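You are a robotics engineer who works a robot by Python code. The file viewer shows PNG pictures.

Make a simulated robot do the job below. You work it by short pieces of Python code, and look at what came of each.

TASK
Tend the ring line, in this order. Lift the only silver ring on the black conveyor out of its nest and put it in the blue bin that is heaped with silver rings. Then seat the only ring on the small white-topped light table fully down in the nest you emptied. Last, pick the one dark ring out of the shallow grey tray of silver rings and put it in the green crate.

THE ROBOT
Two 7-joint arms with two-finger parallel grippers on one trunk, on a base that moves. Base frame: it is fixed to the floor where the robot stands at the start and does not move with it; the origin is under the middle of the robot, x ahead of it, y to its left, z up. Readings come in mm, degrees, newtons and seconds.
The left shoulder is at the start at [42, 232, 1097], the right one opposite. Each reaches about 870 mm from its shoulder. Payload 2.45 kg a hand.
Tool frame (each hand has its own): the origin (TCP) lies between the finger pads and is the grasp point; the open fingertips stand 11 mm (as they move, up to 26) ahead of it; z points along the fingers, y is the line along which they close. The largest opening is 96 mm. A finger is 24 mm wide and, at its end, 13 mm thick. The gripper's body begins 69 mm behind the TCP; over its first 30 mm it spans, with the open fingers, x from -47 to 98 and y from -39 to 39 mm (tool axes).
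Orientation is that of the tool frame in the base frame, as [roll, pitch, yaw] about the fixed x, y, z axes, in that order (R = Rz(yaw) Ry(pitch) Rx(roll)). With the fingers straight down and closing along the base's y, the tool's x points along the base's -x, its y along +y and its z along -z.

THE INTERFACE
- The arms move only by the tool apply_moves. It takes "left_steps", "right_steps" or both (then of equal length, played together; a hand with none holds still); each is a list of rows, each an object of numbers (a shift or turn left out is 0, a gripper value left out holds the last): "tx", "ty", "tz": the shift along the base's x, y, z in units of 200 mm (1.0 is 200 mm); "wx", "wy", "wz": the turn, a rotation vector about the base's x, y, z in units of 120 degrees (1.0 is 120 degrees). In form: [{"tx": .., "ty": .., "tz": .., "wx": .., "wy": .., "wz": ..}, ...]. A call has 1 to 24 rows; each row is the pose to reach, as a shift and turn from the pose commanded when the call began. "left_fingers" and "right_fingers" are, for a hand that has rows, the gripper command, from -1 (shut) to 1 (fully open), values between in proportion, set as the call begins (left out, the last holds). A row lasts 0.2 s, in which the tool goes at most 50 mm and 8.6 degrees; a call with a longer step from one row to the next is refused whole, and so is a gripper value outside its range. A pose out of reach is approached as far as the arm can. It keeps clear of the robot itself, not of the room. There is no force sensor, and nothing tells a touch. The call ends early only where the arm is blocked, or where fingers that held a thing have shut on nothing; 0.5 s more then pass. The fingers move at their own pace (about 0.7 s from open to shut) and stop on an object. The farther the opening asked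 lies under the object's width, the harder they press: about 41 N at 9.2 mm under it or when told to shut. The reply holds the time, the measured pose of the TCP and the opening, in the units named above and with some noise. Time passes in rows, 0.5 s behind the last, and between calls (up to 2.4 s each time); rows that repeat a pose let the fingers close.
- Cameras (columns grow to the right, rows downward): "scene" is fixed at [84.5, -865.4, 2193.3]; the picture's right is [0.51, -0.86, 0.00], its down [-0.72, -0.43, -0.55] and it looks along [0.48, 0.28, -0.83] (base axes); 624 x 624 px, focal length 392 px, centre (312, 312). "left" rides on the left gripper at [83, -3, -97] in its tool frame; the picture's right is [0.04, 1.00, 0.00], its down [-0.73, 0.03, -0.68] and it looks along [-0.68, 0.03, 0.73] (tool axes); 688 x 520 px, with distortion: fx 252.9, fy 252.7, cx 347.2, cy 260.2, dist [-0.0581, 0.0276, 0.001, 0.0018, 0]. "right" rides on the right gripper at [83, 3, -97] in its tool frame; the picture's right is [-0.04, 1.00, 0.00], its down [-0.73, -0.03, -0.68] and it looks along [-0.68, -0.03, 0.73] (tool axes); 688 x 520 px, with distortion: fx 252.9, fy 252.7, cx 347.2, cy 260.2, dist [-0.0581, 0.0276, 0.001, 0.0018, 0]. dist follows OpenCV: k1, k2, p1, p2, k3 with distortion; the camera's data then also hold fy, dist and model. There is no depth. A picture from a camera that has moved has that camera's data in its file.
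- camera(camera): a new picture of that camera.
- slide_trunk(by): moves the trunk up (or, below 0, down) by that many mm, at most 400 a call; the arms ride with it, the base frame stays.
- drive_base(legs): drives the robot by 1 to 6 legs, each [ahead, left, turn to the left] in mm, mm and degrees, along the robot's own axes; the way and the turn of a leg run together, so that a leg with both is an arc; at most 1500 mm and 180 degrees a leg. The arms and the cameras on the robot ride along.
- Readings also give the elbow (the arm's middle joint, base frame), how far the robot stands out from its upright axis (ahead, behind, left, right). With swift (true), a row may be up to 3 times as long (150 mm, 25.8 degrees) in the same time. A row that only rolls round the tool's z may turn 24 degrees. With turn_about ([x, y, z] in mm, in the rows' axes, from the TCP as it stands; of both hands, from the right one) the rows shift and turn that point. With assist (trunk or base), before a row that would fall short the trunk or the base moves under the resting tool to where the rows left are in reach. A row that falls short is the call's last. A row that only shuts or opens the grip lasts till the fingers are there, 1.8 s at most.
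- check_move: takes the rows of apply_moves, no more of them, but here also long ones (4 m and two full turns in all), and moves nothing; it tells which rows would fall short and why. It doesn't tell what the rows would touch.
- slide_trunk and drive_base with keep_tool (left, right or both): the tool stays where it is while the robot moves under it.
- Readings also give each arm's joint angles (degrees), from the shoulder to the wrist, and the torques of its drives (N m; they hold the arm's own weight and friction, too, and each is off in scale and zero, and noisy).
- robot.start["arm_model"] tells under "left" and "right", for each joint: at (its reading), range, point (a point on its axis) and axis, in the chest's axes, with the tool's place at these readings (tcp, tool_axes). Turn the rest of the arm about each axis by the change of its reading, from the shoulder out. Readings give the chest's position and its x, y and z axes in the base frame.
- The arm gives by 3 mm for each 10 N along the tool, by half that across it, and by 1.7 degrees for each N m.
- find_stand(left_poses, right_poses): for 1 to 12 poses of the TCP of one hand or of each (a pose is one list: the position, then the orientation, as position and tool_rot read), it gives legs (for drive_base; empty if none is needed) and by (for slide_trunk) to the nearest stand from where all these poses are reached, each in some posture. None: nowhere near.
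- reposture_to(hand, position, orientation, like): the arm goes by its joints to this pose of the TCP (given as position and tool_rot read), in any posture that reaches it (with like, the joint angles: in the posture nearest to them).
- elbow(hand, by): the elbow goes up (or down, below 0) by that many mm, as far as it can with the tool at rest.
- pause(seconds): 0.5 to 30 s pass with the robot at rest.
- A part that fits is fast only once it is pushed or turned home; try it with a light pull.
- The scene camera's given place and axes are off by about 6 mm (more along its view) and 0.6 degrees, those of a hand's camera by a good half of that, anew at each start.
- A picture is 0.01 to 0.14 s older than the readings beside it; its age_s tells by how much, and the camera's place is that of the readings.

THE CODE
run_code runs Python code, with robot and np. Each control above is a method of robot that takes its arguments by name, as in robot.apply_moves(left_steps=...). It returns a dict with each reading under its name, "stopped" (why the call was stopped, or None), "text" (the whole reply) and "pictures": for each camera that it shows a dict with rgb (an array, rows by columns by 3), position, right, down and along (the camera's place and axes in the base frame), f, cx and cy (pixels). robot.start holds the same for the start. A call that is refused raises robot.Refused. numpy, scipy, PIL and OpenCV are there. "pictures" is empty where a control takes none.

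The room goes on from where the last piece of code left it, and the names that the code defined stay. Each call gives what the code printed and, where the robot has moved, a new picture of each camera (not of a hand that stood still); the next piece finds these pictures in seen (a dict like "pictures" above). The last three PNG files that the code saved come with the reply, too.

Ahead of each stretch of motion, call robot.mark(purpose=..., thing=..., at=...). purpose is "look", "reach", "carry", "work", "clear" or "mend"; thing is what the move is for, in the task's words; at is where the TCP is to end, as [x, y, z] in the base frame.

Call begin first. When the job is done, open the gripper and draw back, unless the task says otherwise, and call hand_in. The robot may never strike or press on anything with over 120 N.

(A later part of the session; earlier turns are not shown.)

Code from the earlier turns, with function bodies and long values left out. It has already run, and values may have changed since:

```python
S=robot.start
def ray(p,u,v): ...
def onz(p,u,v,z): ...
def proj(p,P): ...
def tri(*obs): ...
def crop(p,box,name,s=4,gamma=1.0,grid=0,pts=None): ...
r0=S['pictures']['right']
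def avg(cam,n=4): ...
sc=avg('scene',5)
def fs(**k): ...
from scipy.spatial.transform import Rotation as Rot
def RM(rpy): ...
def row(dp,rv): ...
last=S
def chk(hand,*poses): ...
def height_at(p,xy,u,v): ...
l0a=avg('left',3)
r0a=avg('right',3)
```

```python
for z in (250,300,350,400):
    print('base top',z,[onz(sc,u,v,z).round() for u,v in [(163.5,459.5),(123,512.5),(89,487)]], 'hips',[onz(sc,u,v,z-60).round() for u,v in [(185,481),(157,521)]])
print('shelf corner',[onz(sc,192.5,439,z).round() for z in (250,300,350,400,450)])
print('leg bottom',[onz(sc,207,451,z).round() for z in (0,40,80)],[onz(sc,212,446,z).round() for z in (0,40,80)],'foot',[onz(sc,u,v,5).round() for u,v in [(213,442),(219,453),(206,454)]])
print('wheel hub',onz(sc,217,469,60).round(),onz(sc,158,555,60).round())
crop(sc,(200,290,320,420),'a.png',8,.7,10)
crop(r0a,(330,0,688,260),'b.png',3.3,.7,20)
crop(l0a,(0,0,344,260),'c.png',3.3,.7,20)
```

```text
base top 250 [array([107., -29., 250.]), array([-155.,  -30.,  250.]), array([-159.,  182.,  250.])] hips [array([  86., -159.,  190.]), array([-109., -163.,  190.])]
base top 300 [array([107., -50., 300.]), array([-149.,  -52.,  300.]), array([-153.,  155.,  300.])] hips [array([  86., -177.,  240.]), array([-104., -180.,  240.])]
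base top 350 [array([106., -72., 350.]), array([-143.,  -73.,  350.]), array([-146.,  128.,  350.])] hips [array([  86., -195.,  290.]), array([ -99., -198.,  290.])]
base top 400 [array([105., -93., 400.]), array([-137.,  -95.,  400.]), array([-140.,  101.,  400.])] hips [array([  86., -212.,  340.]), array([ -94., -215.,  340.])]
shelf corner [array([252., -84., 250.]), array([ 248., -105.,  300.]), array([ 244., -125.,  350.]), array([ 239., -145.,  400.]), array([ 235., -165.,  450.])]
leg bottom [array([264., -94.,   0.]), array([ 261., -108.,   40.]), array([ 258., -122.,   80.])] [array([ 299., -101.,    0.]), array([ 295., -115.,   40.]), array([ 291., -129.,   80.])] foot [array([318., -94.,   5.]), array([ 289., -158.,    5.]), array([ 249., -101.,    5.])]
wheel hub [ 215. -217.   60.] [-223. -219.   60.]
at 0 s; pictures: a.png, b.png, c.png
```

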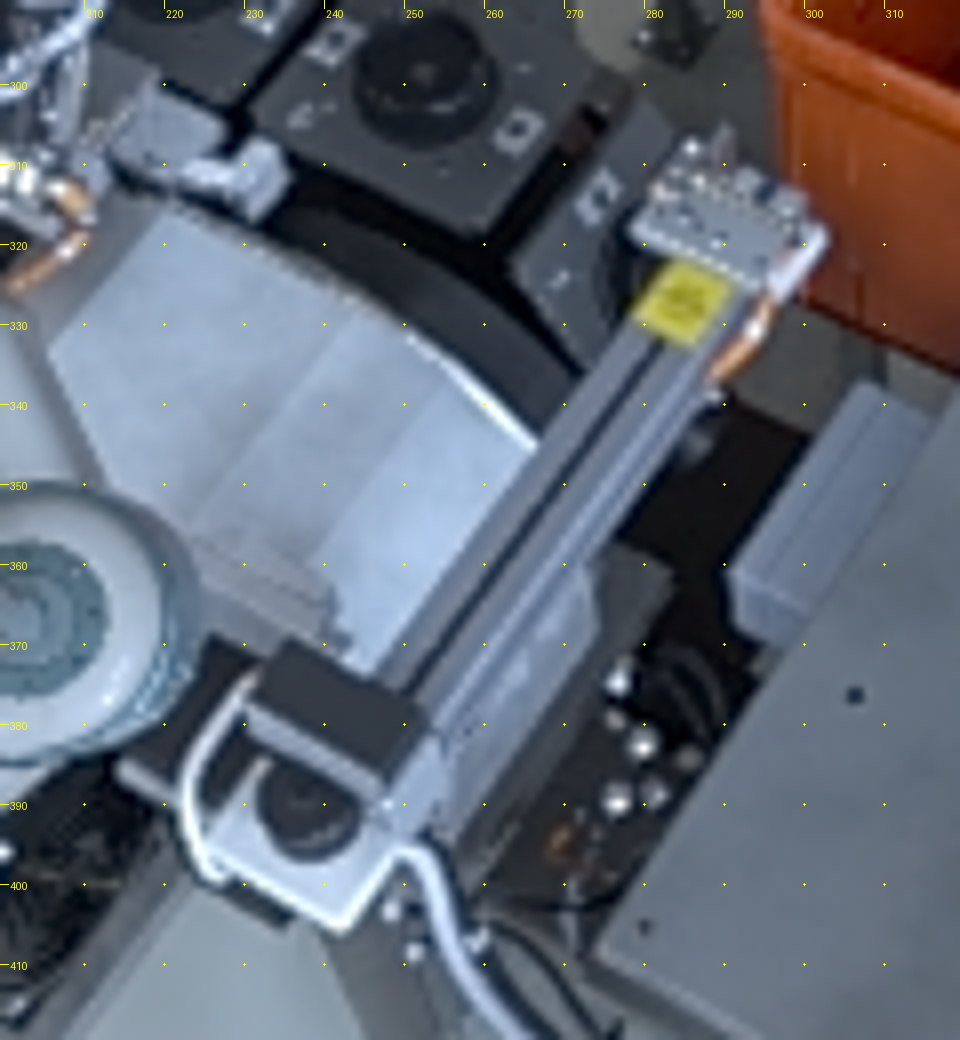

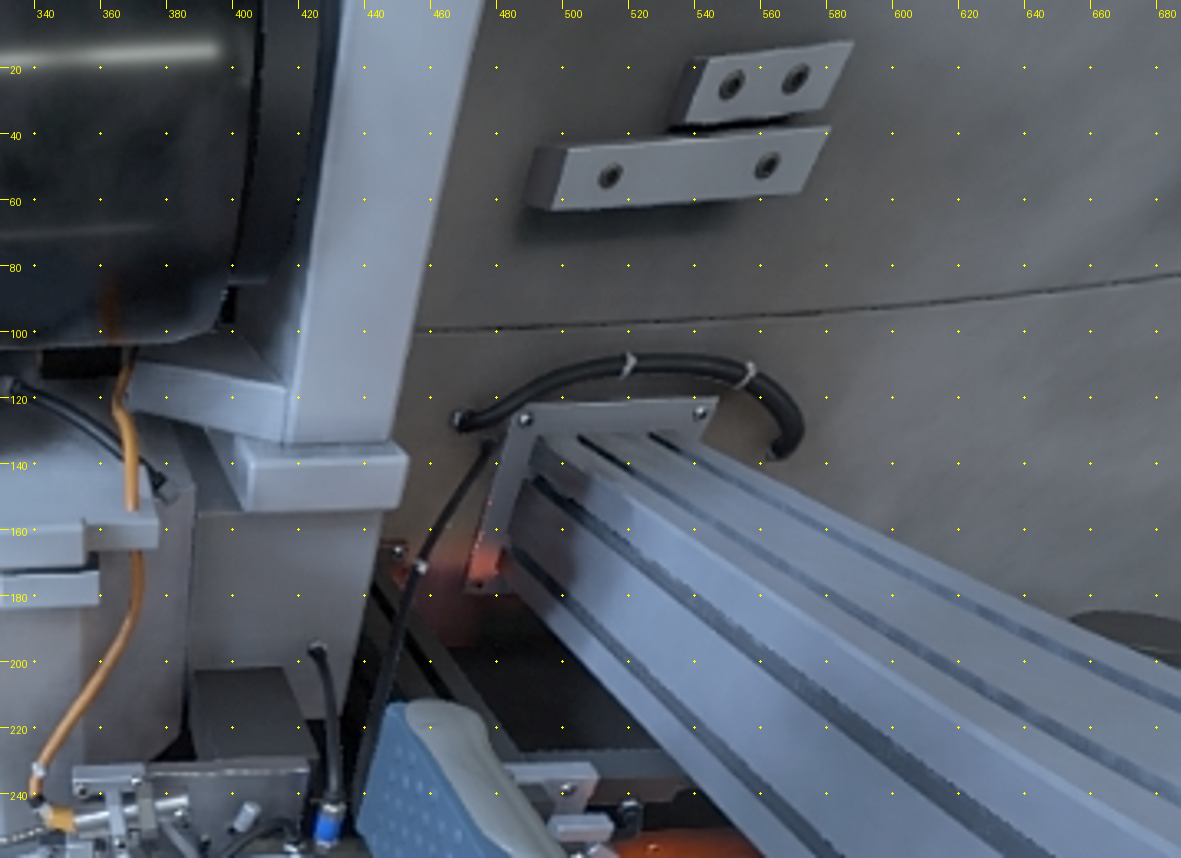

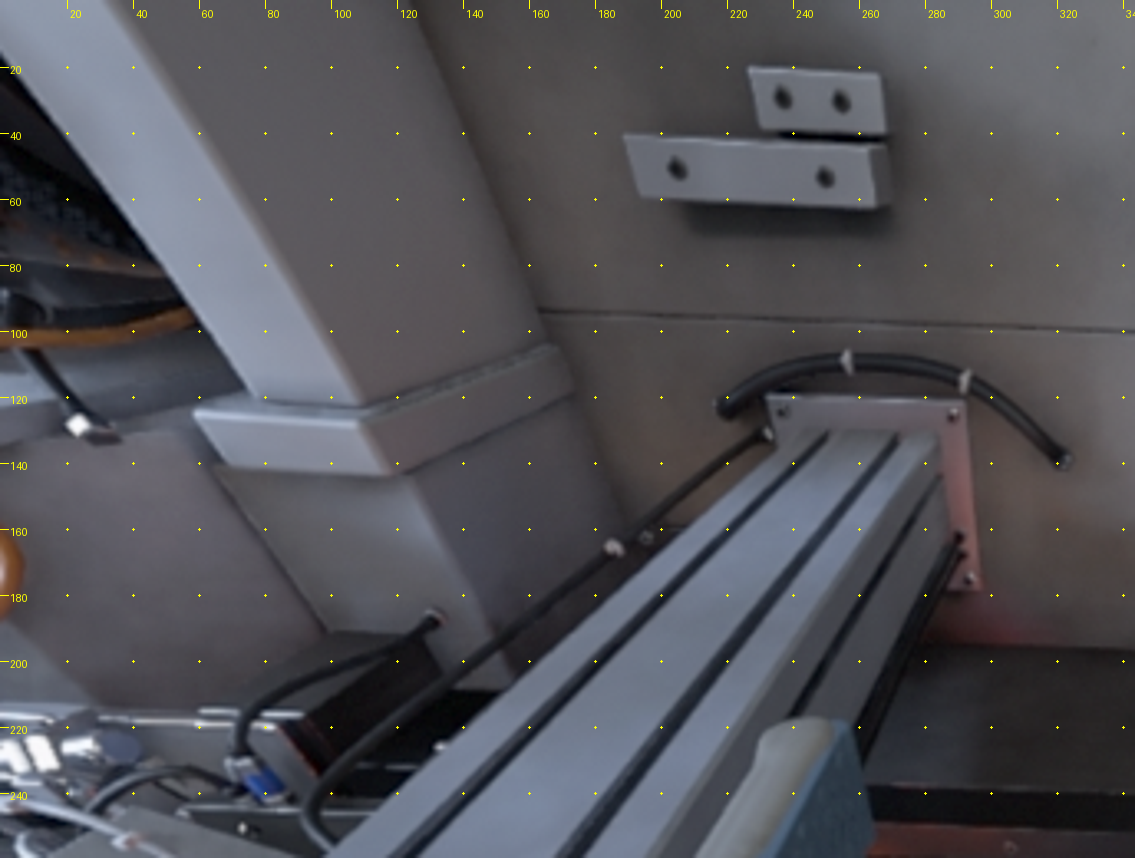

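```python
print('holes',tri((r0a,514.5,53),(l0a,205,50.7)),tri((r0a,562,49.8),(l0a,250,53.5)),tri((r0a,551.3,25),(l0a,236.8,29)),tri((r0a,570.6,23.3),(l0a,254.6,30.3)))
print('col plate',tri((r0a,489,126.5),(l0a,237,124.5)),tri((r0a,542,125),(l0a,288.5,125.5)))
print('bracket',tri((r0a,404,135.5),(l0a,59,124)),tri((r0a,452,135.5),(l0a,108,126)))
print('black box',tri((sc,230,377),(r0a,72,140)),tri((sc,235,369.5),(r0a,97,178)))
print('white plate',tri((sc,224.5,395),(r0a,77,66)))
print('bracket near end',onz(sc,122,385,850))
# adjust scene camera against hand cameras
from scipy.optimize import least_squares
M=[[(221,279.5),(r0a,386,310.5)],[(233,290.5),(r0a,356,296)],[(241.2,294.5),(r0a,335.5,296.5)],[(264.2,305.8),(r0a,281.5,298.3)],[(252.2,298.7),(r0a,307.5,301.5)],[(247.8,238.3),(r0a,406.5,346.4)],[(272.7,249.2),(r0a,362.5,347.2)],[(208.5,314),(r0a,347.5,247.5)],[(185,299),(r0a,429,250),(l0a,79,237)],[(73.3,322.5),(l0a,433.5,30.5)],[(59.5,313.5),(l0a,489,33.5)],[(45.5,305.7),(l0a,545.5,35.5)],[(138.3,351.2),(r0a,514.5,53),(l0a,205,50.7)],[(558,296),(r0a,103,387)],[(493,269),(r0a,164,385.5)],[(404.5,331),(r0a,57,364)],[(306.3,376.3),(r0a,180,210)],[(326,345),(r0a,208,261)],[(280,405.3),(r0a,154,140)],[(138.3,242),(l0a,347,295)],[(149,248.7),(l0a,319.8,290),(r0a,583,288)],[(176,261.7),(l0a,242,287)]][:-1]
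def adj(p,x):
    q=dict(p);R=Rot.from_rotvec(x[3:6],degrees=True)
    q['position']=p['position']+x[:3]
    for k in('right','down','along'): q[k]=R.apply(p[k])
    return q
def tri_raw(obs):
    A=np.zeros((3,3));b=np.zeros(3)
    for p,u,v in obs:
        o,d=ray(p,u,v);Mx=np.eye(3)-np.outer(d,d);A+=Mx;b+=Mx@o
    return np.linalg.solve(A,b)
X0=np.array([tri_raw([(sc,*m[0])]+m[1:]) for m in M])
def res(x):
    s=adj(sc,x[:6]);r=adj(r0a,x[6:12]);l=adj(l0a,x[12:18]);X=x[18:].reshape(-1,3);out=[]
    for m,P in zip(M,X):
        out+=list((proj(s,P)[0]-m[0])/.6)
        for p,u,v in m[1:]: out+=list((proj(r if p is r0a else l,P)[0]-(u,v))/.8)
    out+=list(x[:6]/[5,5,7,.45,.45,.45])+list(x[6:12]/[2.5,2.5,2.5,.28,.28,.28])+list(x[12:18]/[2.5,2.5,2.5,.28,.28,.28])
    return np.array(out)
so=least_squares(res,np.r_[np.zeros(18),X0.ravel()],loss='soft_l1')
print(so.x[:18].reshape(3,6).round(2),so.cost)
print(so.x[18:].reshape(-1,3).round())
scx=so.x[:6]; sca=adj(sc,scx)
```

```text
holes (array([399.9, 195.7, 648.8]), [2.7, 2.7]) (array([400.6, 271.6, 648.8]), [3.1, 3.1]) (array([370.3, 250. , 628.2]), [3.1, 3.1]) (array([370.7, 279.6, 627.8]), [3.1, 3.1])
col plate (array([522.7, 209. , 615.3]), [3.1, 3.1]) (array([522.2, 318.9, 616.6]), [2.5, 2.5])
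bracket (array([ 4.894e+02, -4.000e-01,  7.758e+02]), [4.4, 4.4]) (array([488.8,  72.9, 778.6]), [2.6, 2.6])
black box (array([ 421.9, -337.8,  948.4]), [1.2, 1.2]) (array([ 453.9, -337. ,  952.9]), [2.9, 2.9])
white plate (array([ 373.6, -339. ,  891.7]), [1.9, 1.9])
bracket near end [219.89599066  24.67307493 850.        ]
[[ 0.04 -0.9  -0.43 -0.31 -0.01 -0.4 ]
 [ 0.71  0.44 -0.36  0.11 -0.17  0.03]
 [-0.72 -0.21  0.41 -0.12  0.18 -0.  ]] 4.536407411925728
[[  780.   -22.   889.]
 [  776.   -80.   853.]
 [  777.  -123.   853.]
 [  779.  -238.   852.]
 [  777.  -181.   864.]
 [ 1090.    72.   804.]
 [ 1099.   -64.   797.]
 [  612.   -91.   892.]
 [  617.    33.   896.]
 [  360.   579.   632.]
 [  361.   672.   636.]
 [  360.   769.   633.]
 [  400.   196.   652.]
 [ 1570. -1318.   735.]
 [ 1575. -1015.   734.]
 [  911.  -793.   927.]
 [  668.  -506.   659.]
 [  840.  -505.   661.]
 [  505.  -479.   660.]
 [  773.   453.   865.]
 [  776.   396.   850.]]
at 0 s; pictures: none, as the robot has not moved
```

```python
AM=S['arm_model']
def chest(r):
    return np.array(r['chest position'],float),np.array(r['chest axes'],float).T
def fk(hand,q,ch):
    m=AM[hand];R=np.eye(3);t=np.zeros(3);pts=[]
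    for i in range(7):
        p=np.array(m['point'][i]);a=np.array(m['axis'][i]);a=a/np.linalg.norm(a)
        pts.append(R@p+t)
        Ri=Rot.from_rotvec(a*np.radians(q[i]-m['at'][i])).as_matrix()
        t=R@(p-Ri@p)+t;R=R@Ri
    c,C=ch
    return C@(R@np.array(m['tcp'])+t)+c, C@R@np.array(m['tool_axes']).T,[C@p+c for p in pts]
for h in('left','right'):
    p,R,pts=fk(h,S[h+'_joint angles'],chest(S));print(p.round(),Rot.from_matrix(R).as_euler('xyz',degrees=True).round(1),pts[1].round(),pts[3].round())
def chest_at(x,y,h,dz=0,ref=S):
    c,C=chest(ref);bx,by,bh=ref['robot x, y, heading']
    Rz=Rot.from_euler('z',h-bh,degrees=True).as_matrix()
    return Rz@(c-[bx,by,0])+[x,y,dz],Rz@C
def ik(hand,P,ch,q0,w=.02):
    rg=np.array(AM[hand]['range']);Rt=RM(P[3:]).as_matrix();q0=np.array(q0,float)
    def f(q):
        p,R,_=fk(hand,q,ch)
        return np.r_[p-P[:3],3*Rot.from_matrix(R@Rt.T).as_rotvec(degrees=True),w*(q-q0)]
    s=least_squares(f,np.clip(q0,rg[:,0]+1,rg[:,1]-1),bounds=(rg[:,0],rg[:,1]))
    return s.x,np.linalg.norm(s.fun[:6])
qr=S['right_joint angles'];qa=[90,28,-71,70,-73,100,130];qb=[90,28,-71,70,106,-100,0]
for st in [(20,150,30),(40,-370,65),(40,-350,60)]:
    ch=chest_at(*st)
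    for P in ([780,-30,900,180,20,270],[780,-30,900,180,20,285],[780,-110,1030,180,15,270],[700,-900,900,180,30,135],[700,-900,980,180,30,135]):
        for q0 in (qr,qa,qb):
            q,e=ik('right',P,ch,q0)
            if e<3: print(st,P,q.round(),round(e,1),fk('right',q,ch)[2][3].round())
```

```text
[ 452.  439. 1102.] [179.9   0.3 180. ] [  43.  232. 1098.] [ 185.  539. 1167.]
[ 441.  -87. 1095.] [179.9   0.3 179.9] [  43. -232. 1098.] [ 350. -366. 1176.]
(20, 150, 30) [780, -30, 900, 180, 20, 270] [ 85.  62. -71.  55. -81.  87. 112.] 0.0 [ 476. -191. 1072.]
(20, 150, 30) [780, -30, 900, 180, 20, 270] [ 84.  62. -69.  55.  98. -88. -68.] 0.0 [ 476. -190. 1070.]
(20, 150, 30) [780, -30, 900, 180, 20, 285] [ 87.  57. -71.  46. -81.  93.  94.] 0.0 [ 488. -165. 1075.]
(20, 150, 30) [780, -30, 900, 180, 20, 285] [ 87.  57. -70.  46.  98. -94. -86.] 0.0 [ 488. -165. 1073.]
(20, 150, 30) [780, -110, 1030, 180, 15, 270] [105.  61. -74.  43. -90. 106. 104.] 0.0 [ 477. -186. 1134.]
(20, 150, 30) [780, -110, 1030, 180, 15, 270] [ 104.   61.  -73.   43.   90. -106.  -76.] 0.0 [ 477. -186. 1134.]
(40, -370, 65) [780, -30, 900, 180, 20, 270] [ 86.  58. -72.  57. -90.  77. 151.] 0.0 [ 605. -366. 1072.]
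(40, -370, 65) [780, -30, 900, 180, 20, 270] [ 86.  58. -72.  57.  90. -77. -29.] 0.0 [ 605. -366. 1071.]
(40, -370, 65) [780, -30, 900, 180, 20, 285] [ 88.  55. -72.  49. -86.  81. 131.] 0.0 [ 601. -347. 1074.]
(40, -370, 65) [780, -30, 900, 180, 20, 285] [ 87.  55. -71.  49.  94. -82. -48.] 0.0 [ 601. -347. 1073.]
(40, -370, 65) [780, -110, 1030, 180, 15, 270] [ 99.  65. -70.  64. -92.  98. 153.] 0.0 [ 611. -409. 1118.]
(40, -370, 65) [780, -110, 1030, 180, 15, 270] [100.  66. -70.  64.  88. -98. -27.] 0.0 [ 611. -409. 1118.]
(40, -370, 65) [700, -900, 900, 180, 30, 135] [  67.  147. -110.   83.  -84.   38. -129.] 0.0 [ 355. -742. 1220.]
(40, -370, 65) [700, -900, 900, 180, 30, 135] [  67.  147. -110.   83.  -84.   38. -129.] 0.1 [ 355. -742. 1220.]
(40, -370, 65) [700, -900, 900, 180, 30, 135] [  67.  147. -110.   83.   96.  -38.   51.] 0.0 [ 355. -742. 1221.]
(40, -370, 65) [700, -900, 980, 180, 30, 135] [ 114.  147.  -69.   82. -129.   92. -147.] 0.0 [ 346. -759. 1025.]
(40, -370, 65) [700, -900, 980, 180, 30, 135] [  45.  147. -111.   82.  -48.   31. -149.] 0.2 [ 382. -684. 1303.]
(40, -370, 65) [700, -900, 980, 180, 30, 135] [  45.  147. -111.   82.  132.  -31.   31.] 0.0 [ 382. -684. 1303.]
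(40, -350, 60) [780, -30, 900, 180, 20, 270] [ 88.  52. -73.  54. -90.  78. 150.] 0.0 [ 598. -361. 1072.]
(40, -350, 60) [780, -30, 900, 180, 20, 270] [ 87.  52. -73.  54.  90. -78. -30.] 0.0 [ 598. -361. 1071.]
(40, -350, 60) [780, -30, 900, 180, 20, 285] [ 89.  49. -73.  46. -86.  82. 130.] 0.0 [ 593. -341. 1075.]
(40, -350, 60) [780, -30, 900, 180, 20, 285] [ 88.  49. -72.  46.  93. -82. -50.] 0.0 [ 593. -341. 1073.]
(40, -350, 60) [780, -110, 1030, 180, 15, 270] [100.  60. -71.  62. -92.  98. 152.] 0.0 [ 604. -406. 1122.]
(40, -350, 60) [780, -110, 1030, 180, 15, 270] [100.  60. -71.  62.  88. -98. -28.] 0.0 [ 604. -406. 1121.]
(40, -350, 60) [700, -900, 900, 180, 30, 135] [   8.  124. -118.   82. -125.  -22.  -44.] 0.1 [ 509. -600. 1269.]
(40, -350, 60) [700, -900, 900, 180, 30, 135] [  78.  144. -101.   82.  -96.   49. -130.] 0.1 [ 330. -761. 1172.]
(40, -350, 60) [700, -900, 900, 180, 30, 135] [105. 146. -89.  82.  62. -72.  43.] 0.0 [ 314. -770. 1058.]
(40, -350, 60) [700, -900, 980, 180, 30, 135] [ 102.  144.  -77.   81. -116.   82. -141.] 0.0 [ 324. -770. 1079.]
(40, -350, 60) [700, -900, 980, 180, 30, 135] [  81.  147.  -87.   81.  -97.   64. -136.] 0.1 [ 315. -764. 1171.]
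(40, -350, 60) [700, -900, 980, 180, 30, 135] [104. 144. -76.  81.  62. -83.  38.] 0.0 [ 326. -769. 1071.]
at 0 s; pictures: none, as the robot has not moved
```

```python
from scipy.interpolate import CubicSpline, PchipInterpolator
def state():
    global last
    last=robot.camera(camera='right'); return last
def show(r,h='right'):
    print('stopped',r['stopped'],'t',r['time'],'| pos',r[h+'_position'],r[h+'_tool_rot'],'open',r[h+'_opening'],'| q',r[h+'_joint angles'],'elbow',r[h+'_elbow'],'| base',r['robot x, y, heading'],'chest',r['chest position'])
def poses_rows(hand,Ps,ref=None):
    ref=ref or last
    p0=np.array(ref[hand+'_position']);R0=RM(ref[hand+'_tool_rot'])
    return [row(np.array(P[:3])-p0,(RM(P[3:])*R0.inv()).as_rotvec(degrees=True)) for P in Ps]
def path(W,step=40,ang=8.0,ease=True):
    # W: waypoints [x,y,z,roll,pitch,yaw] with unwrapped angles, the first is the start
    W=np.array(W,float)
    seg=np.maximum(np.linalg.norm(np.diff(W[:,:3],axis=0),axis=1)/step,np.linalg.norm(np.diff(W[:,3:],axis=0),axis=1)/ang)+1e-6
    s=np.r_[0,np.cumsum(seg)];f=PchipInterpolator(s,W,axis=0)
    t=np.linspace(0,s[-1],600);D=f(t);Rr=RM(D[:,3:])
    c=np.r_[0,np.cumsum(np.maximum(np.linalg.norm(np.diff(D[:,:3],axis=0),axis=1)/step,np.degrees((Rr[1:]*Rr[:-1].inv()).magnitude())/ang))]
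    if ease and c[-1]>1.2:
        n=int(np.ceil(c[-1]-1.2));w=np.r_[.6,np.ones(n),.6]
    else: w=np.ones(max(1,int(np.ceil(c[-1]))))
    u=np.cumsum(w)/w.sum()*c[-1]
    return f(np.interp(u,c,t))
def here(hand,like):
    e=np.array(last[hand+'_tool_rot'],float);l=np.array(like[3:],float)
    return list(last[hand+'_position'])+list(l+(e-l+180)%360-180)
def leg_to(x,y,h,frm=None):
    bx,by,bh=frm if frm is not None else last['robot x, y, heading']
    th=np.radians((h-bh+180)%360-180);a=-np.radians(bh)-th/2
    k=1 if abs(th)<1e-6 else th/2/np.sin(th/2)
    d=np.array([[np.cos(a),-np.sin(a)],[np.sin(a),np.cos(a)]])@[x-bx,y-by]*k
    return [round(float(d[0]),1),round(float(d[1]),1),round(float(np.degrees(th)),2)]
for i in range(3): show(state())
P1=path([here('right',[0,0,0,180,0,180]),[600,-170,1050,180,0,10]])
print(len(P1),robot.check_move(right_steps=poses_rows('right',P1))['text'])
print(leg_to(28,-355,62))
q=np.array(qr)
for P in P1[::4]: q,e=ik('right',P,chest(last),q);print(q.round(),round(e,1))
for h in (20,40,62):
    c=np.array([310,-154]);a=np.radians(h);d=c-np.array([[np.cos(a),-np.sin(a)],[np.sin(a),np.cos(a)]])@c
    q,e=ik('right',P1[-1],chest_at(*d,h),q);print(h,q.round(),round(e,1))
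```

```text
Traceback (most recent call last):
  File "code14", line 33, in <module>
    for i in range(3): show(state())
                       ~~~~^^^^^^^^^
  File "code14", line 7, in show
    print('stopped',r['stopped'],'t',r['time'],'| pos',r[h+'_position'],r[h+'_tool_rot'],'open',r[h+'_opening'],'| q',r[h+'_joint angles'],'elbow',r[h+'_elbow'],'| base',r['robot x, y, heading'],'chest',r['chest position'])
                                     ~^^^^^^^^
KeyError: 'time'
at 0 s; pictures: none, as the robot has not moved
```

```python
print(last.keys()); last=S
P1=path([here('right',[0,0,0,180,0,180]),[600,-170,1050,180,0,10]])
print(len(P1),robot.check_move(right_steps=poses_rows('right',P1))['text'])
print(leg_to(28,-355,62))
q=np.array(qr)
for P in P1[::4]: q,e=ik('right',P,chest(last),q);print(q.round(),round(e,1))
for h in (20,40,62):
    c=np.array([310,-154]);a=np.radians(h);d=c-np.array([[np.cos(a),-np.sin(a)],[np.sin(a),np.cos(a)]])@c
    q,e=ik('right',P1[-1],chest_at(*d,h),q);print(h,q.round(),round(e,1))
for i in range(4):
    p=robot.camera(camera='right')['pictures']['right'];print(p['position'],p['along'])
```

```text
dict_keys(['stopped', 'text', 'taken', 'pictures'])
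23 every row is in reach
[-169.2, -333.7, 61.7]
[108.  27. -72.  99. -75. 111. -99.] 0.0
[109.  29. -75.  95. -76. 110. -75.] 0.0
[110.  29. -78.  90. -78. 108. -50.] 0.0
[110.  29. -81.  84. -79. 107. -26.] 0.0
[110.  28. -84.  78. -80. 105.  -1.] 0.0
[110.  27. -86.  71. -81. 104.  23.] 0.0
20 [111.  39. -87.  75. -82. 105.  47.] 0.0
40 [113.  54. -88.  87. -81. 106.  64.] 0.0
62 [116.  72. -87. 102. -79. 110.  84.] 0.0
[ 361.9  -82.7 1188.1] [ 0.6787 -0.0279 -0.7338]
[ 361.9  -82.7 1188.1] [ 0.6787 -0.0279 -0.7338]
[ 361.9  -82.7 1188.1] [ 0.6787 -0.0279 -0.7338]
[ 361.9  -82.7 1188.1] [ 0.6787 -0.0279 -0.7338]
at 0 s; pictures: scene
```

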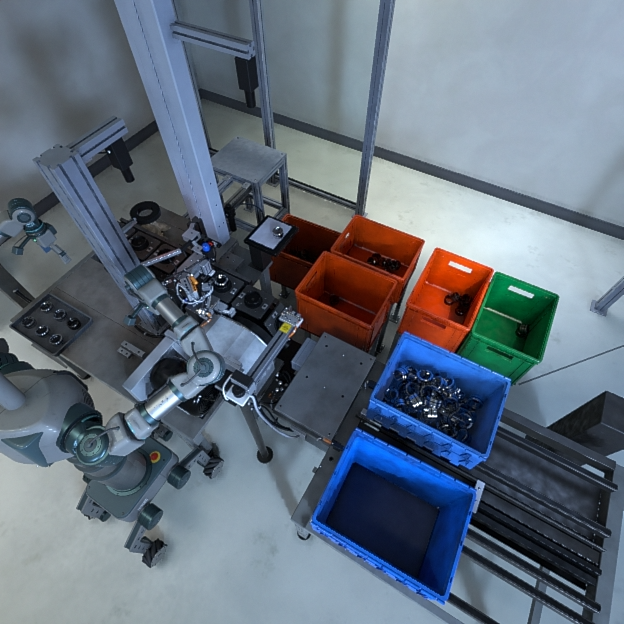

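```python
def go(hand,Ps,fingers=None,ref=None,**kw):
    global last
    a={hand+'_steps':poses_rows(hand,Ps,ref)}
    if fingers is not None: a[hand+'_fingers']=fingers
    last=robot.apply_moves(**a,**kw); show(last,hand); return last
def op(mm): return mm/48-1
robot.mark(purpose='reach',thing='silver ring on the black conveyor',at=[780,-22,895])
go('right',P1,op(72))
V=[last['pictures']['right']] if 'right' in last['pictures'] else []
if not last['stopped']:
    last=robot.drive_base(legs=[leg_to(28,-355,62)],keep_tool='right'); show(last); print(last['text'])
```

```text
stopped None t 5.2 | pos [598.9, -168.9, 1050.1] [180.0, 0.2, 10.0] open 71.7 | q [120.0, 26.2, -103.5, 68.9, -69.3, 95.3, 31.2] elbow [340.5, -356.2, 1221.6] | base [1.5, 0.3, 0.3] chest [28.1, 2.0, 1098.5]
stopped None t 14.4 | pos [594.0, -161.5, 1050.3] [179.8, 0.2, 10.4] open 71.7 | q [136.0, 71.4, -111.3, 102.6, -74.4, 103.6, 82.5] elbow [581.1, -476.1, 1176.7] | base [22.7, -356.6, 62.2] chest [34.2, -329.8, 1098.2]
time: 14.4
left_position: [-155.4, 254.4, 1097.0]
left_tool_rot: [-179.9, -0.1, -117.7]
left_opening: 96.0
left_joint angles: [121.4, 67.9, -87.6, 91.4, 100.9, -115.3, 26.2]
left_joint torques: [14.71, -5.89, 8.19, 0.64, 0.04, -0.04, -0.08]
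left_elbow: [-368.1, 60.1, 1168.2]
right_position: [594.0, -161.5, 1050.3]
right_tool_rot: [179.8, 0.2, 10.4]
right_opening: 71.7
right_joint angles: [136.0, 71.4, -111.3, 102.6, -74.4, 103.6, 82.5]
right_joint torques: [14.16, -6.0, 7.09, -1.78, -0.23, -0.03, 0.28]
right_elbow: [581.1, -476.1, 1176.7]
trunk travel left (down, up): [-267.0, 300.0]
robot x, y, heading: [22.7, -356.6, 62.2]
stands out: [509.0, 285.0, 604.0, 620.0]
chest position: [34.2, -329.8, 1098.2]
chest axes: [[0.4624, 0.8798, -0.1106], [-0.8852, 0.4652, -0.0001], [0.0514, 0.0979, 0.9939]]
at 14 s; pictures: scene, right, left
```

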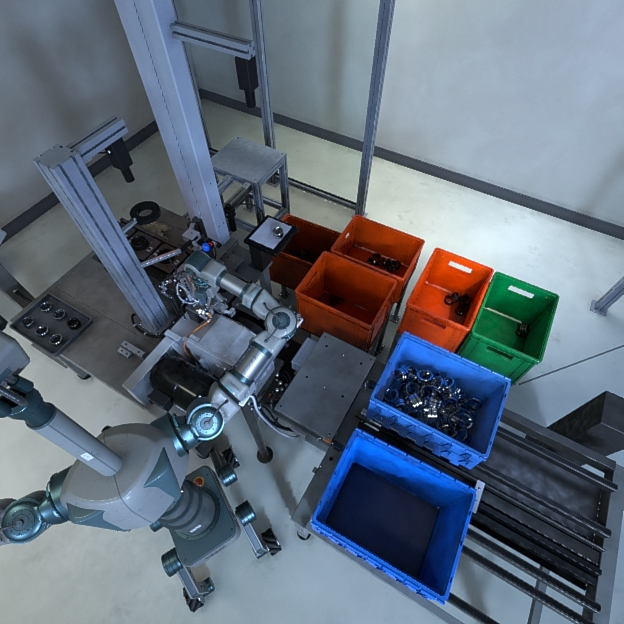

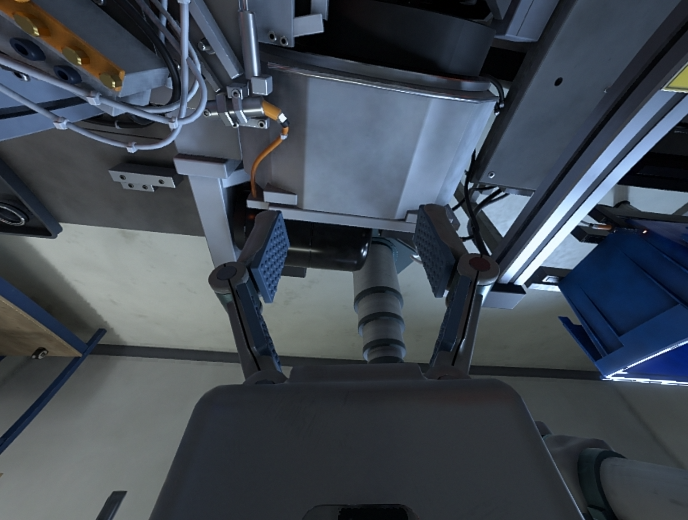

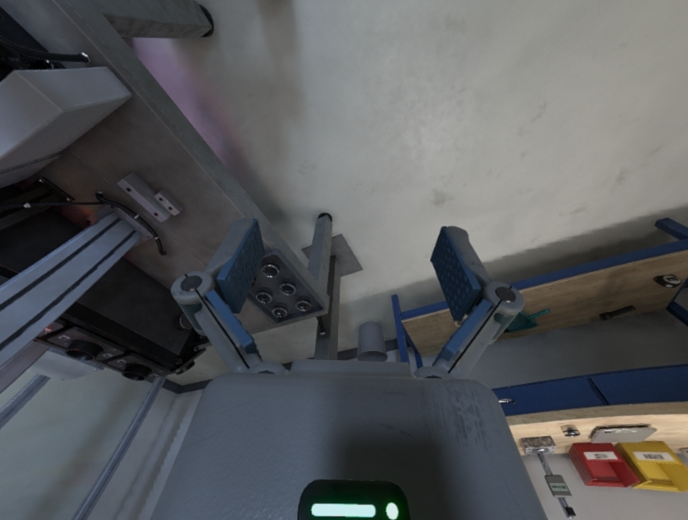

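```python
r1=seen['right'];l1=seen['left'];s1=seen['scene']
P2=path([here('right',[0,0,0,180,0,10]),[700,-140,1035,180,8,-38],[783,-95,990,180,16,-85]])
print(len(P2),robot.check_move(right_steps=poses_rows('right',list(P2)+[[780,-30,900,180,18,-85]]))['text'])
go('right',P2)
r2=avg('right',3)
crop(r2,(220,80,480,300),'a.png',4.5,.7,20)
```

```text
13 every row is in reach
stopped None t 17.6 | pos [783.0, -94.5, 989.2] [-179.9, 15.7, -85.0] open 71.7 | q [120.5, 61.1, -114.5, 56.9, -68.9, 81.3, 140.6] elbow [582.9, -400.3, 1164.3] | base [22.7, -356.5, 62.2] chest [33.8, -330.4, 1098.9]
at 18 s; pictures: scene, right, a.png
```

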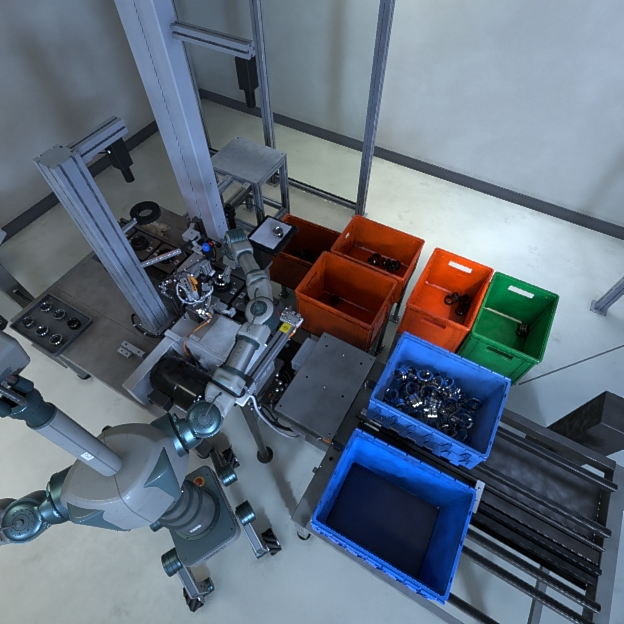

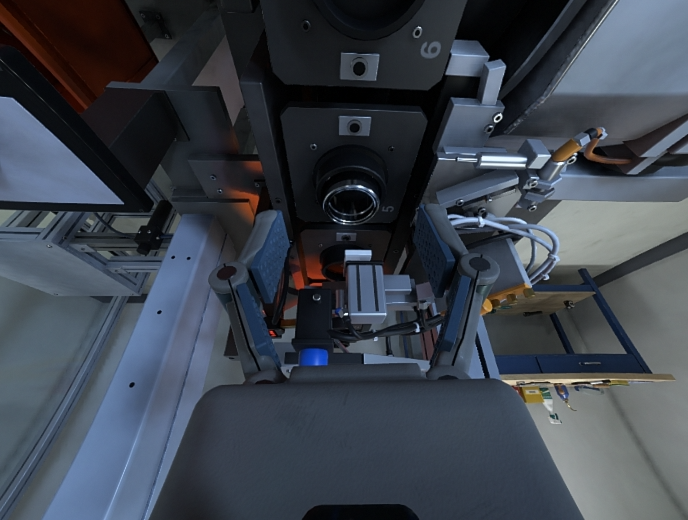

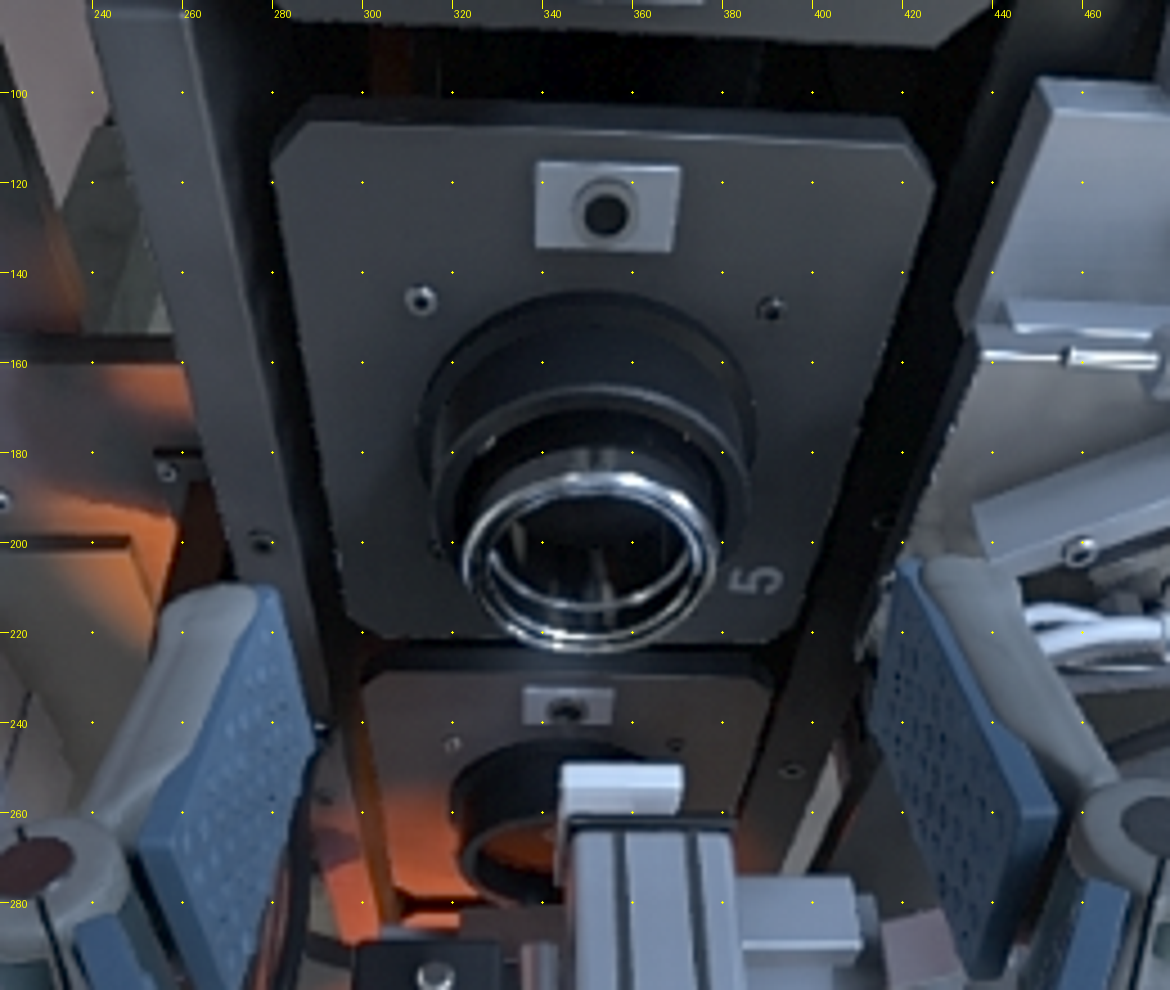

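```python
r0b=adj(r0a,so.x[6:12])
for rr in (r0a,r0b):
    print('tag5',tri((r2,354.3,126),(rr,356.3,295.8)),'tag6',tri((r2,359.5,67.5),(rr,335.5,296.5)),'ring',tri((r2,350.5,205.3),(rr,386,310.8)))
print('3view',tri((r2,354.3,126),(r0b,356.3,295.8),(sca,233,290.5)),tri((r2,350.5,205.3),(r0b,386,310.8),(sca,221,279.5)))
crop(r2,(300,130,400,235),'a.png',11,.6,10)
crop(r2,(270,230,470,380),'b.png',6,.7,10)
crop(r2,(400,100,600,330),'c.png',5,.7,20)
```

```text
tag5 (array([775.5, -81.2, 850.7]), [0.8, 0.8]) tag6 (array([ 775.1, -125. ,  851.6]), [0.9, 0.9]) ring (array([776.2, -23.9, 889.1]), [1.5, 1.5])
tag5 (array([775.9, -80.8, 851.9]), [1.8, 1.8]) tag6 (array([ 775.5, -124.5,  852.9]), [1.9, 1.9]) ring (array([776.6, -23.5, 890. ]), [2.5, 2.5])
3view (array([776. , -80.8, 852. ]), [1.9, 1.6, 0.3]) (array([777. , -23.9, 890. ]), [2.4, 2.7, 0.8])
at 18 s; pictures: a.png, b.png, c.png
```

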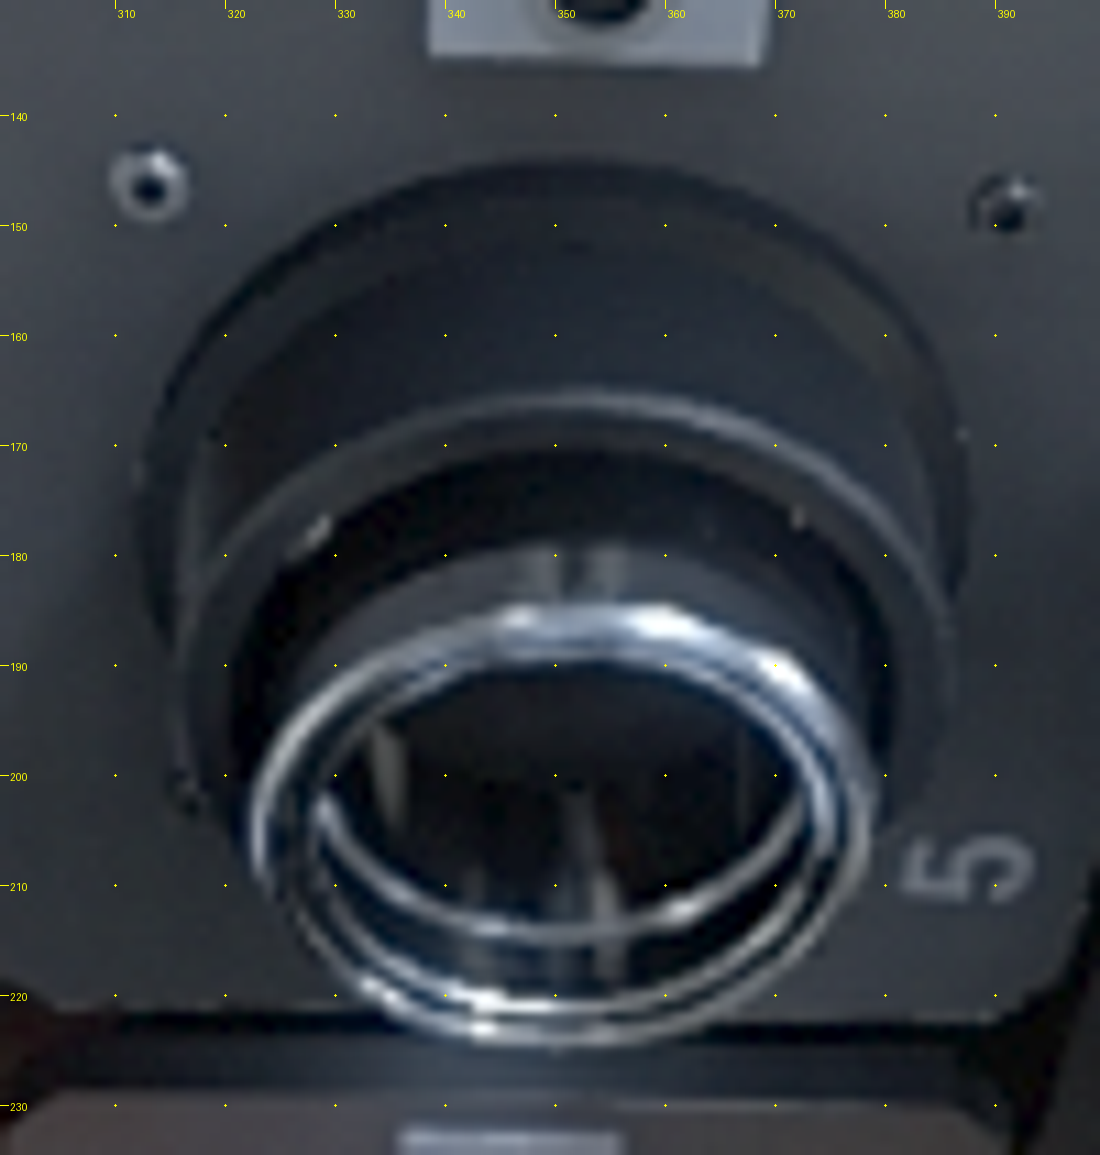

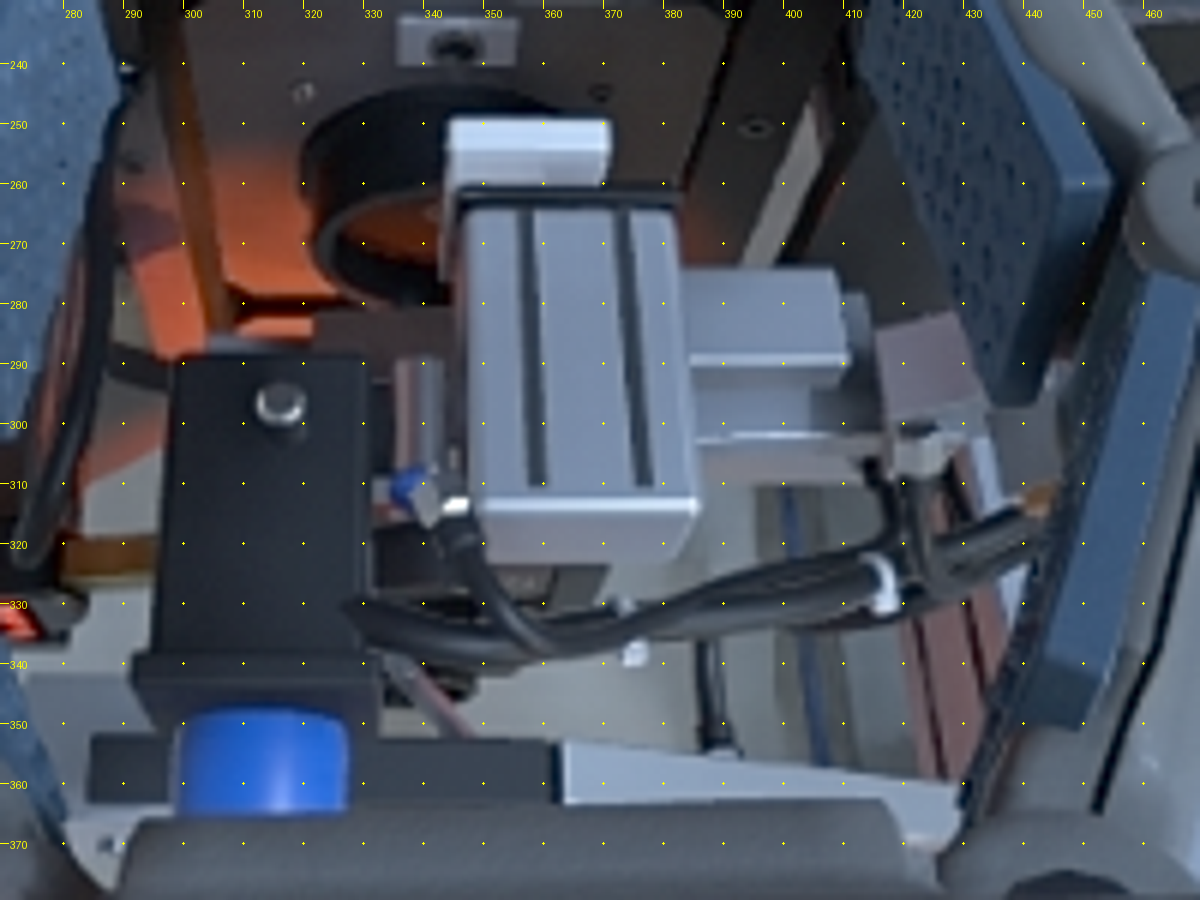

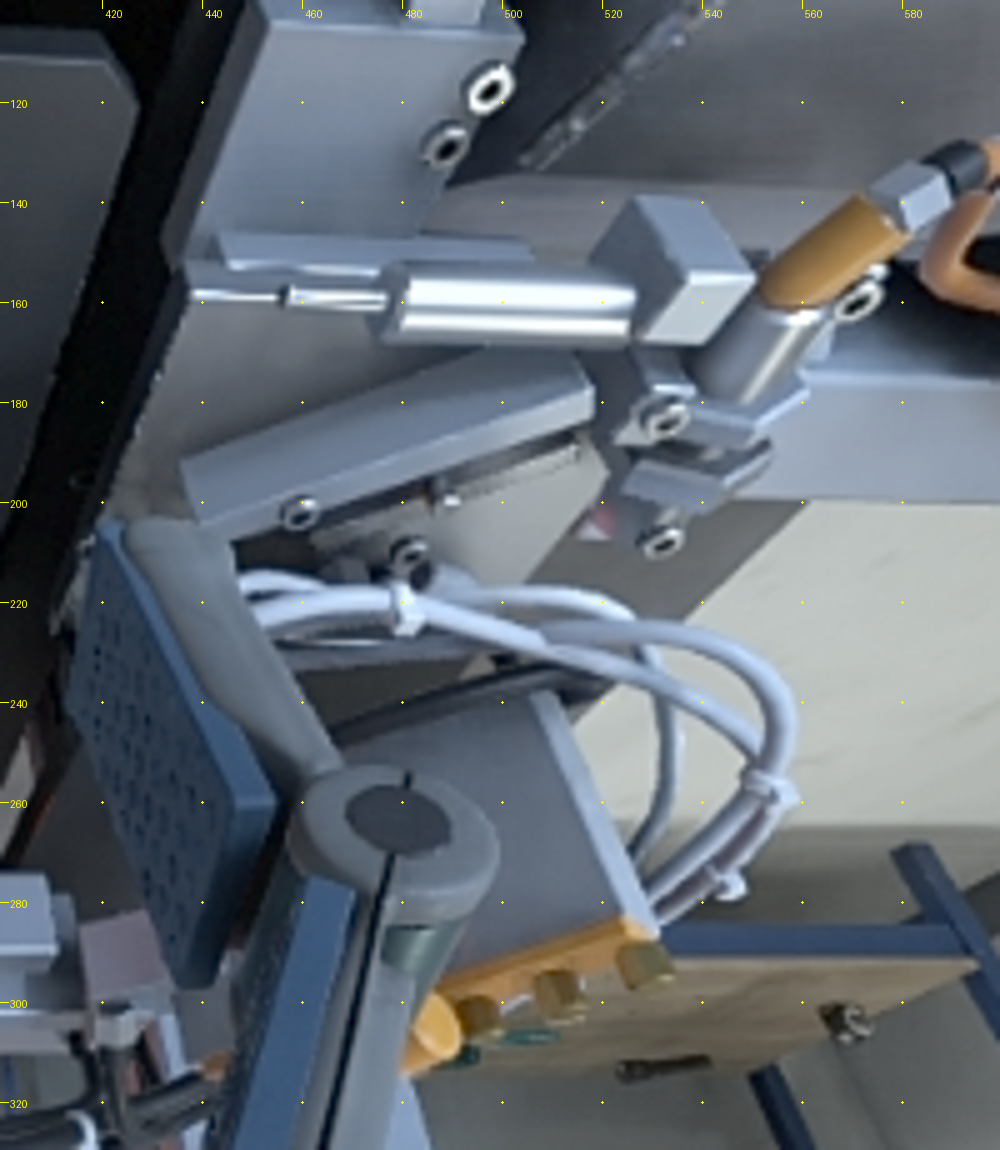

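```python
def circ(p,pts,z):
    X=np.array([onz(p,u,v,z)[:2] for u,v in pts])
    s=np.linalg.lstsq(np.c_[2*X,np.ones(len(X))],(X**2).sum(1),rcond=None)[0];r=np.sqrt(s[2]+s[0]**2+s[1]**2)
    return s[:2].round(1),round(2*r,1),round(float(np.std(np.linalg.norm(X-s[:2],axis=1))),2)
def cp(box,s,pts): return [(box[0]+x/s-.5,box[1]+y/s-.5) for x,y in pts]
B=(300,130,400,235)
ringtop=cp(B,11,[(250,820),(300,700),(430,628),(580,606),(720,628),(830,710),(872,830),(820,950),(700,1025),(560,1047),(400,1022),(290,935)])
nestrim=cp(B,11,[(178,700),(205,575),(330,450),(450,405),(580,393),(750,420),(880,510),(950,640),(930,780),(200,800)])
nestin=cp(B,11,[(230,700),(260,595),(400,482),(580,447),(760,490),(870,590),(900,700)])
nestbase=cp(B,11,[(136,510),(180,360),(300,235),(440,172),(570,158),(720,180),(860,262),(950,400),(968,520),(160,630)])
for z in (886,889,892): print('ring',z,circ(r2,ringtop,z))
for z in (868,871,874,877): print('rim',z,circ(r2,nestrim,z),circ(r2,nestin,z))
for z in (848,851): print('base',z,circ(r2,nestbase,z))
print('cyl top',tri((r2,385.5,313),(r0a,418.5,344)),tri((r2,349.5,313),(r0a,415.5,354)))
print('white plate',tri((r2,371,254),(r0a,403.5,318.5)),tri((r2,344,254),(r0a,402,327)))
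print('lamp',tri((r2,313,352),(sca,206,249)),'btn',tri((r2,316,297),(sca,213,259)))
print('tie',tri((r2,416.5,327),(r0a,461,325)),tri((r2,375,338),(r0a,437.5,354)))
print('tie white',tri((r2,480,221),(r0a,374.5,293.5)))
print('sensor',tri((sca,208.5,284),(r0b,389.5,308.3)),tri((sca,212,286),(r0b,381,307)))
print('orange',tri((r2,486,304),(r0a,408,318)))
```

```text
ring 886 (array([775.4, -21.1]), np.float64(55.4), 0.31)
ring 889 (array([775.6, -24.3]), np.float64(54.4), 0.3)
ring 892 (array([775.8, -27.4]), np.float64(53.5), 0.3)
rim 868 (array([774.8, -19.6]), np.float64(71.7), 0.23) (array([774.7, -19. ]), np.float64(61.7), 0.05)
rim 871 (array([775. , -22.5]), np.float64(70.6), 0.23) (array([774.9, -21.9]), np.float64(60.7), 0.05)
rim 874 (array([775.2, -25.4]), np.float64(69.4), 0.23) (array([775.1, -24.8]), np.float64(59.8), 0.05)
rim 877 (array([775.5, -28.2]), np.float64(68.3), 0.22) (array([775.4, -27.7]), np.float64(58.8), 0.05)
base 848 (array([775.9, -23.6]), np.float64(79.0), 0.39)
base 851 (array([776. , -26.2]), np.float64(77.9), 0.39)
cyl top (array([743. ,  17.3, 980.5]), [1.0, 1.0]) (array([775.9,  17.1, 981. ]), [1.1, 1.1])
white plate (array([754.4,   3.7, 924.3]), [0.1, 0.1]) (array([780.8,   3.6, 925.2]), [0.0, 0.0])
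lamp (array([ 808.9,   47.5, 1008.1]), [0.0, 0.0]) btn (array([807.2,  22.4, 962.7]), [0.4, 0.4])
tie (array([696.9,  75.3, 976.1]), [1.1, 1.1]) (array([749.4,  45.9, 995.6]), [0.7, 0.7])
tie white (array([674.6, -52.9, 928.8]), [1.1, 1.1])
sensor (array([709. , -25.4, 935.9]), [0.2, 0.2]) (array([711.4, -39.3, 930.3]), [0.5, 0.5])
orange (array([663.7, -10.7, 983. ]), [1.6, 1.6])
at 18 s; pictures: none, as the robot has not moved
```

```python
def unit(v): v=np.array(v,float);return v/np.linalg.norm(v)
def toolcam(p,r,h):
    R=RM(r[h+'_tool_rot']).inv();q=dict(p);q['position']=R.apply(p['position']-r[h+'_position'])
    for k in('right','down','along'): q[k]=R.apply(p[k])
    return q
tc=toolcam(r2,last,'right');print({k:np.round(tc[k],3) for k in('position','right','down','along')})
def ony(p,u,v,y):
    o,d=ray(p,u,v); return (o+d*(y-o[1])/d[1]).round(1)
def pair(p,a,b,w):
    o,d1=ray(p,*a);_,d2=ray(p,*b);t=np.linalg.lstsq(np.c_[-d1,d2],[0,w,0],rcond=None)[0]
    return (o+t[0]*d1).round(1),(o+t[1]*d2).round(1)
print('96 near tip',pair(tc,(253,221),(447,212.5),96),'far tip',pair(tc,(265.5,257),(437.5,249),96))
print('72 near tip',pair(tc,(280.5,210),(419,204.5),71.7),'far tip',pair(tc,(289,245),(412.5,240),71.7),'pad root',pair(tc,(257,268),(446,261),71.7))
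print('knuckle',pair(tc,(227,271),(479,263.5),71.7+24),'96',pair(tc,(186.5,291),(522,280),96+24))
```

```text
{'position': array([ 85.013,   3.541, -95.888]), 'right': array([-0.04 ,  0.999,  0.001]), 'down': array([-0.733, -0.029, -0.679]), 'along': array([-0.679, -0.028,  0.734])}
96 near tip (array([ 16.3, -46.5,   9.3]), array([17.1, 49.5,  9.8])) far tip (array([ -7.8, -46.4,   9.1]), array([-6.6, 49.6, 10.2]))
72 near tip (array([ 16.7, -34.2,  18. ]), array([17. , 37.5, 18.2])) far tip (array([ -7. , -34.3,  18.1]), array([-6.5, 37.4, 18.6])) pad root (array([ 18.9, -33.8, -27.4]), array([ 19.4,  37.9, -27. ]))
knuckle (array([ 18.6, -45.6, -28.2]), array([ 18.7,  50.1, -28.1])) 96 (array([ 17.9, -57.9, -37.4]), array([ 18.5,  62.1, -36.7]))
at 18 s; pictures: none, as the robot has not moved
```

```python
def orth(M):
    U,_,Vt=np.linalg.svd(M);return U@Vt
CT={h:toolcam(S['pictures'][h],S,h) for h in('left','right')}
for h in CT: print({k:np.round(CT[h][k],4) for k in('position','right','down','along')})
def tcp_of(p,h='right'):
    c=CT[h];R=orth(np.c_[p['right'],p['down'],p['along']]@np.c_[c['right'],c['down'],c['along']].T)
    return p['position']-R@c['position'],R
for p in [last['pictures']['right'],seen['right'],r2]+[robot.camera(camera='right')['pictures']['right'] for i in range(6)]:
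    t,R=tcp_of(p);print(t.round(1),Rot.from_matrix(R).as_euler('xyz',degrees=True).round(2),p['age_s'])
```

```text
{'position': array([ 82.2405,  -3.8   , -97.4135]), 'right': array([0.0407, 0.9992, 0.0015]), 'down': array([-0.7322,  0.0309, -0.6803]), 'along': array([-0.6798,  0.0266,  0.7329])}
{'position': array([ 82.9   ,   2.73  , -97.4049]), 'right': array([-4.030e-02,  9.992e-01, -9.000e-04]), 'down': array([-0.7333, -0.0303, -0.6792]), 'along': array([-0.6787, -0.0266,  0.7338])}
Traceback (most recent call last):
  File "code21", line 9, in <module>
    for p in [last['pictures']['right'],seen['right'],r2]+[robot.camera(camera='right')['pictures']['right'] for i in range(6)]:
              ~~~~~~~~~~~~~~~~^^^^^^^^^
KeyError: 'right'
at 18 s; pictures: none, as the robot has not moved
```

```python
CT['right']['position']=np.array([83,3,-97.]);CT['left']['position']=np.array([83,-3,-97.])
for p in [seen['right'],r2]+[robot.camera(camera='right')['pictures']['right'] for i in range(6)]:
    t,R=tcp_of(p);print(t.round(1),Rot.from_matrix(R).as_euler('xyz',degrees=True).round(2),p['age_s'])
```

```text
[782.8 -96.2 987.6] [-179.79   15.7   -84.99] 0.027
[782.8 -96.2 987.6] [-179.79   15.7   -84.99] 0.027
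[782.8 -96.2 987.6] [-179.79   15.7   -84.99] 0.027
[782.8 -96.2 987.6] [-179.79   15.7   -84.99] 0.027
[782.8 -96.2 987.6] [-179.79   15.7   -84.99] 0.027
[782.8 -96.2 987.6] [-179.79   15.7   -84.99] 0.027
[782.8 -96.2 987.6] [-179.79   15.7   -84.99] 0.027
[782.8 -96.2 987.6] [-179.79   15.7   -84.99] 0.027
at 18 s; pictures: none, as the robot has not moved
```

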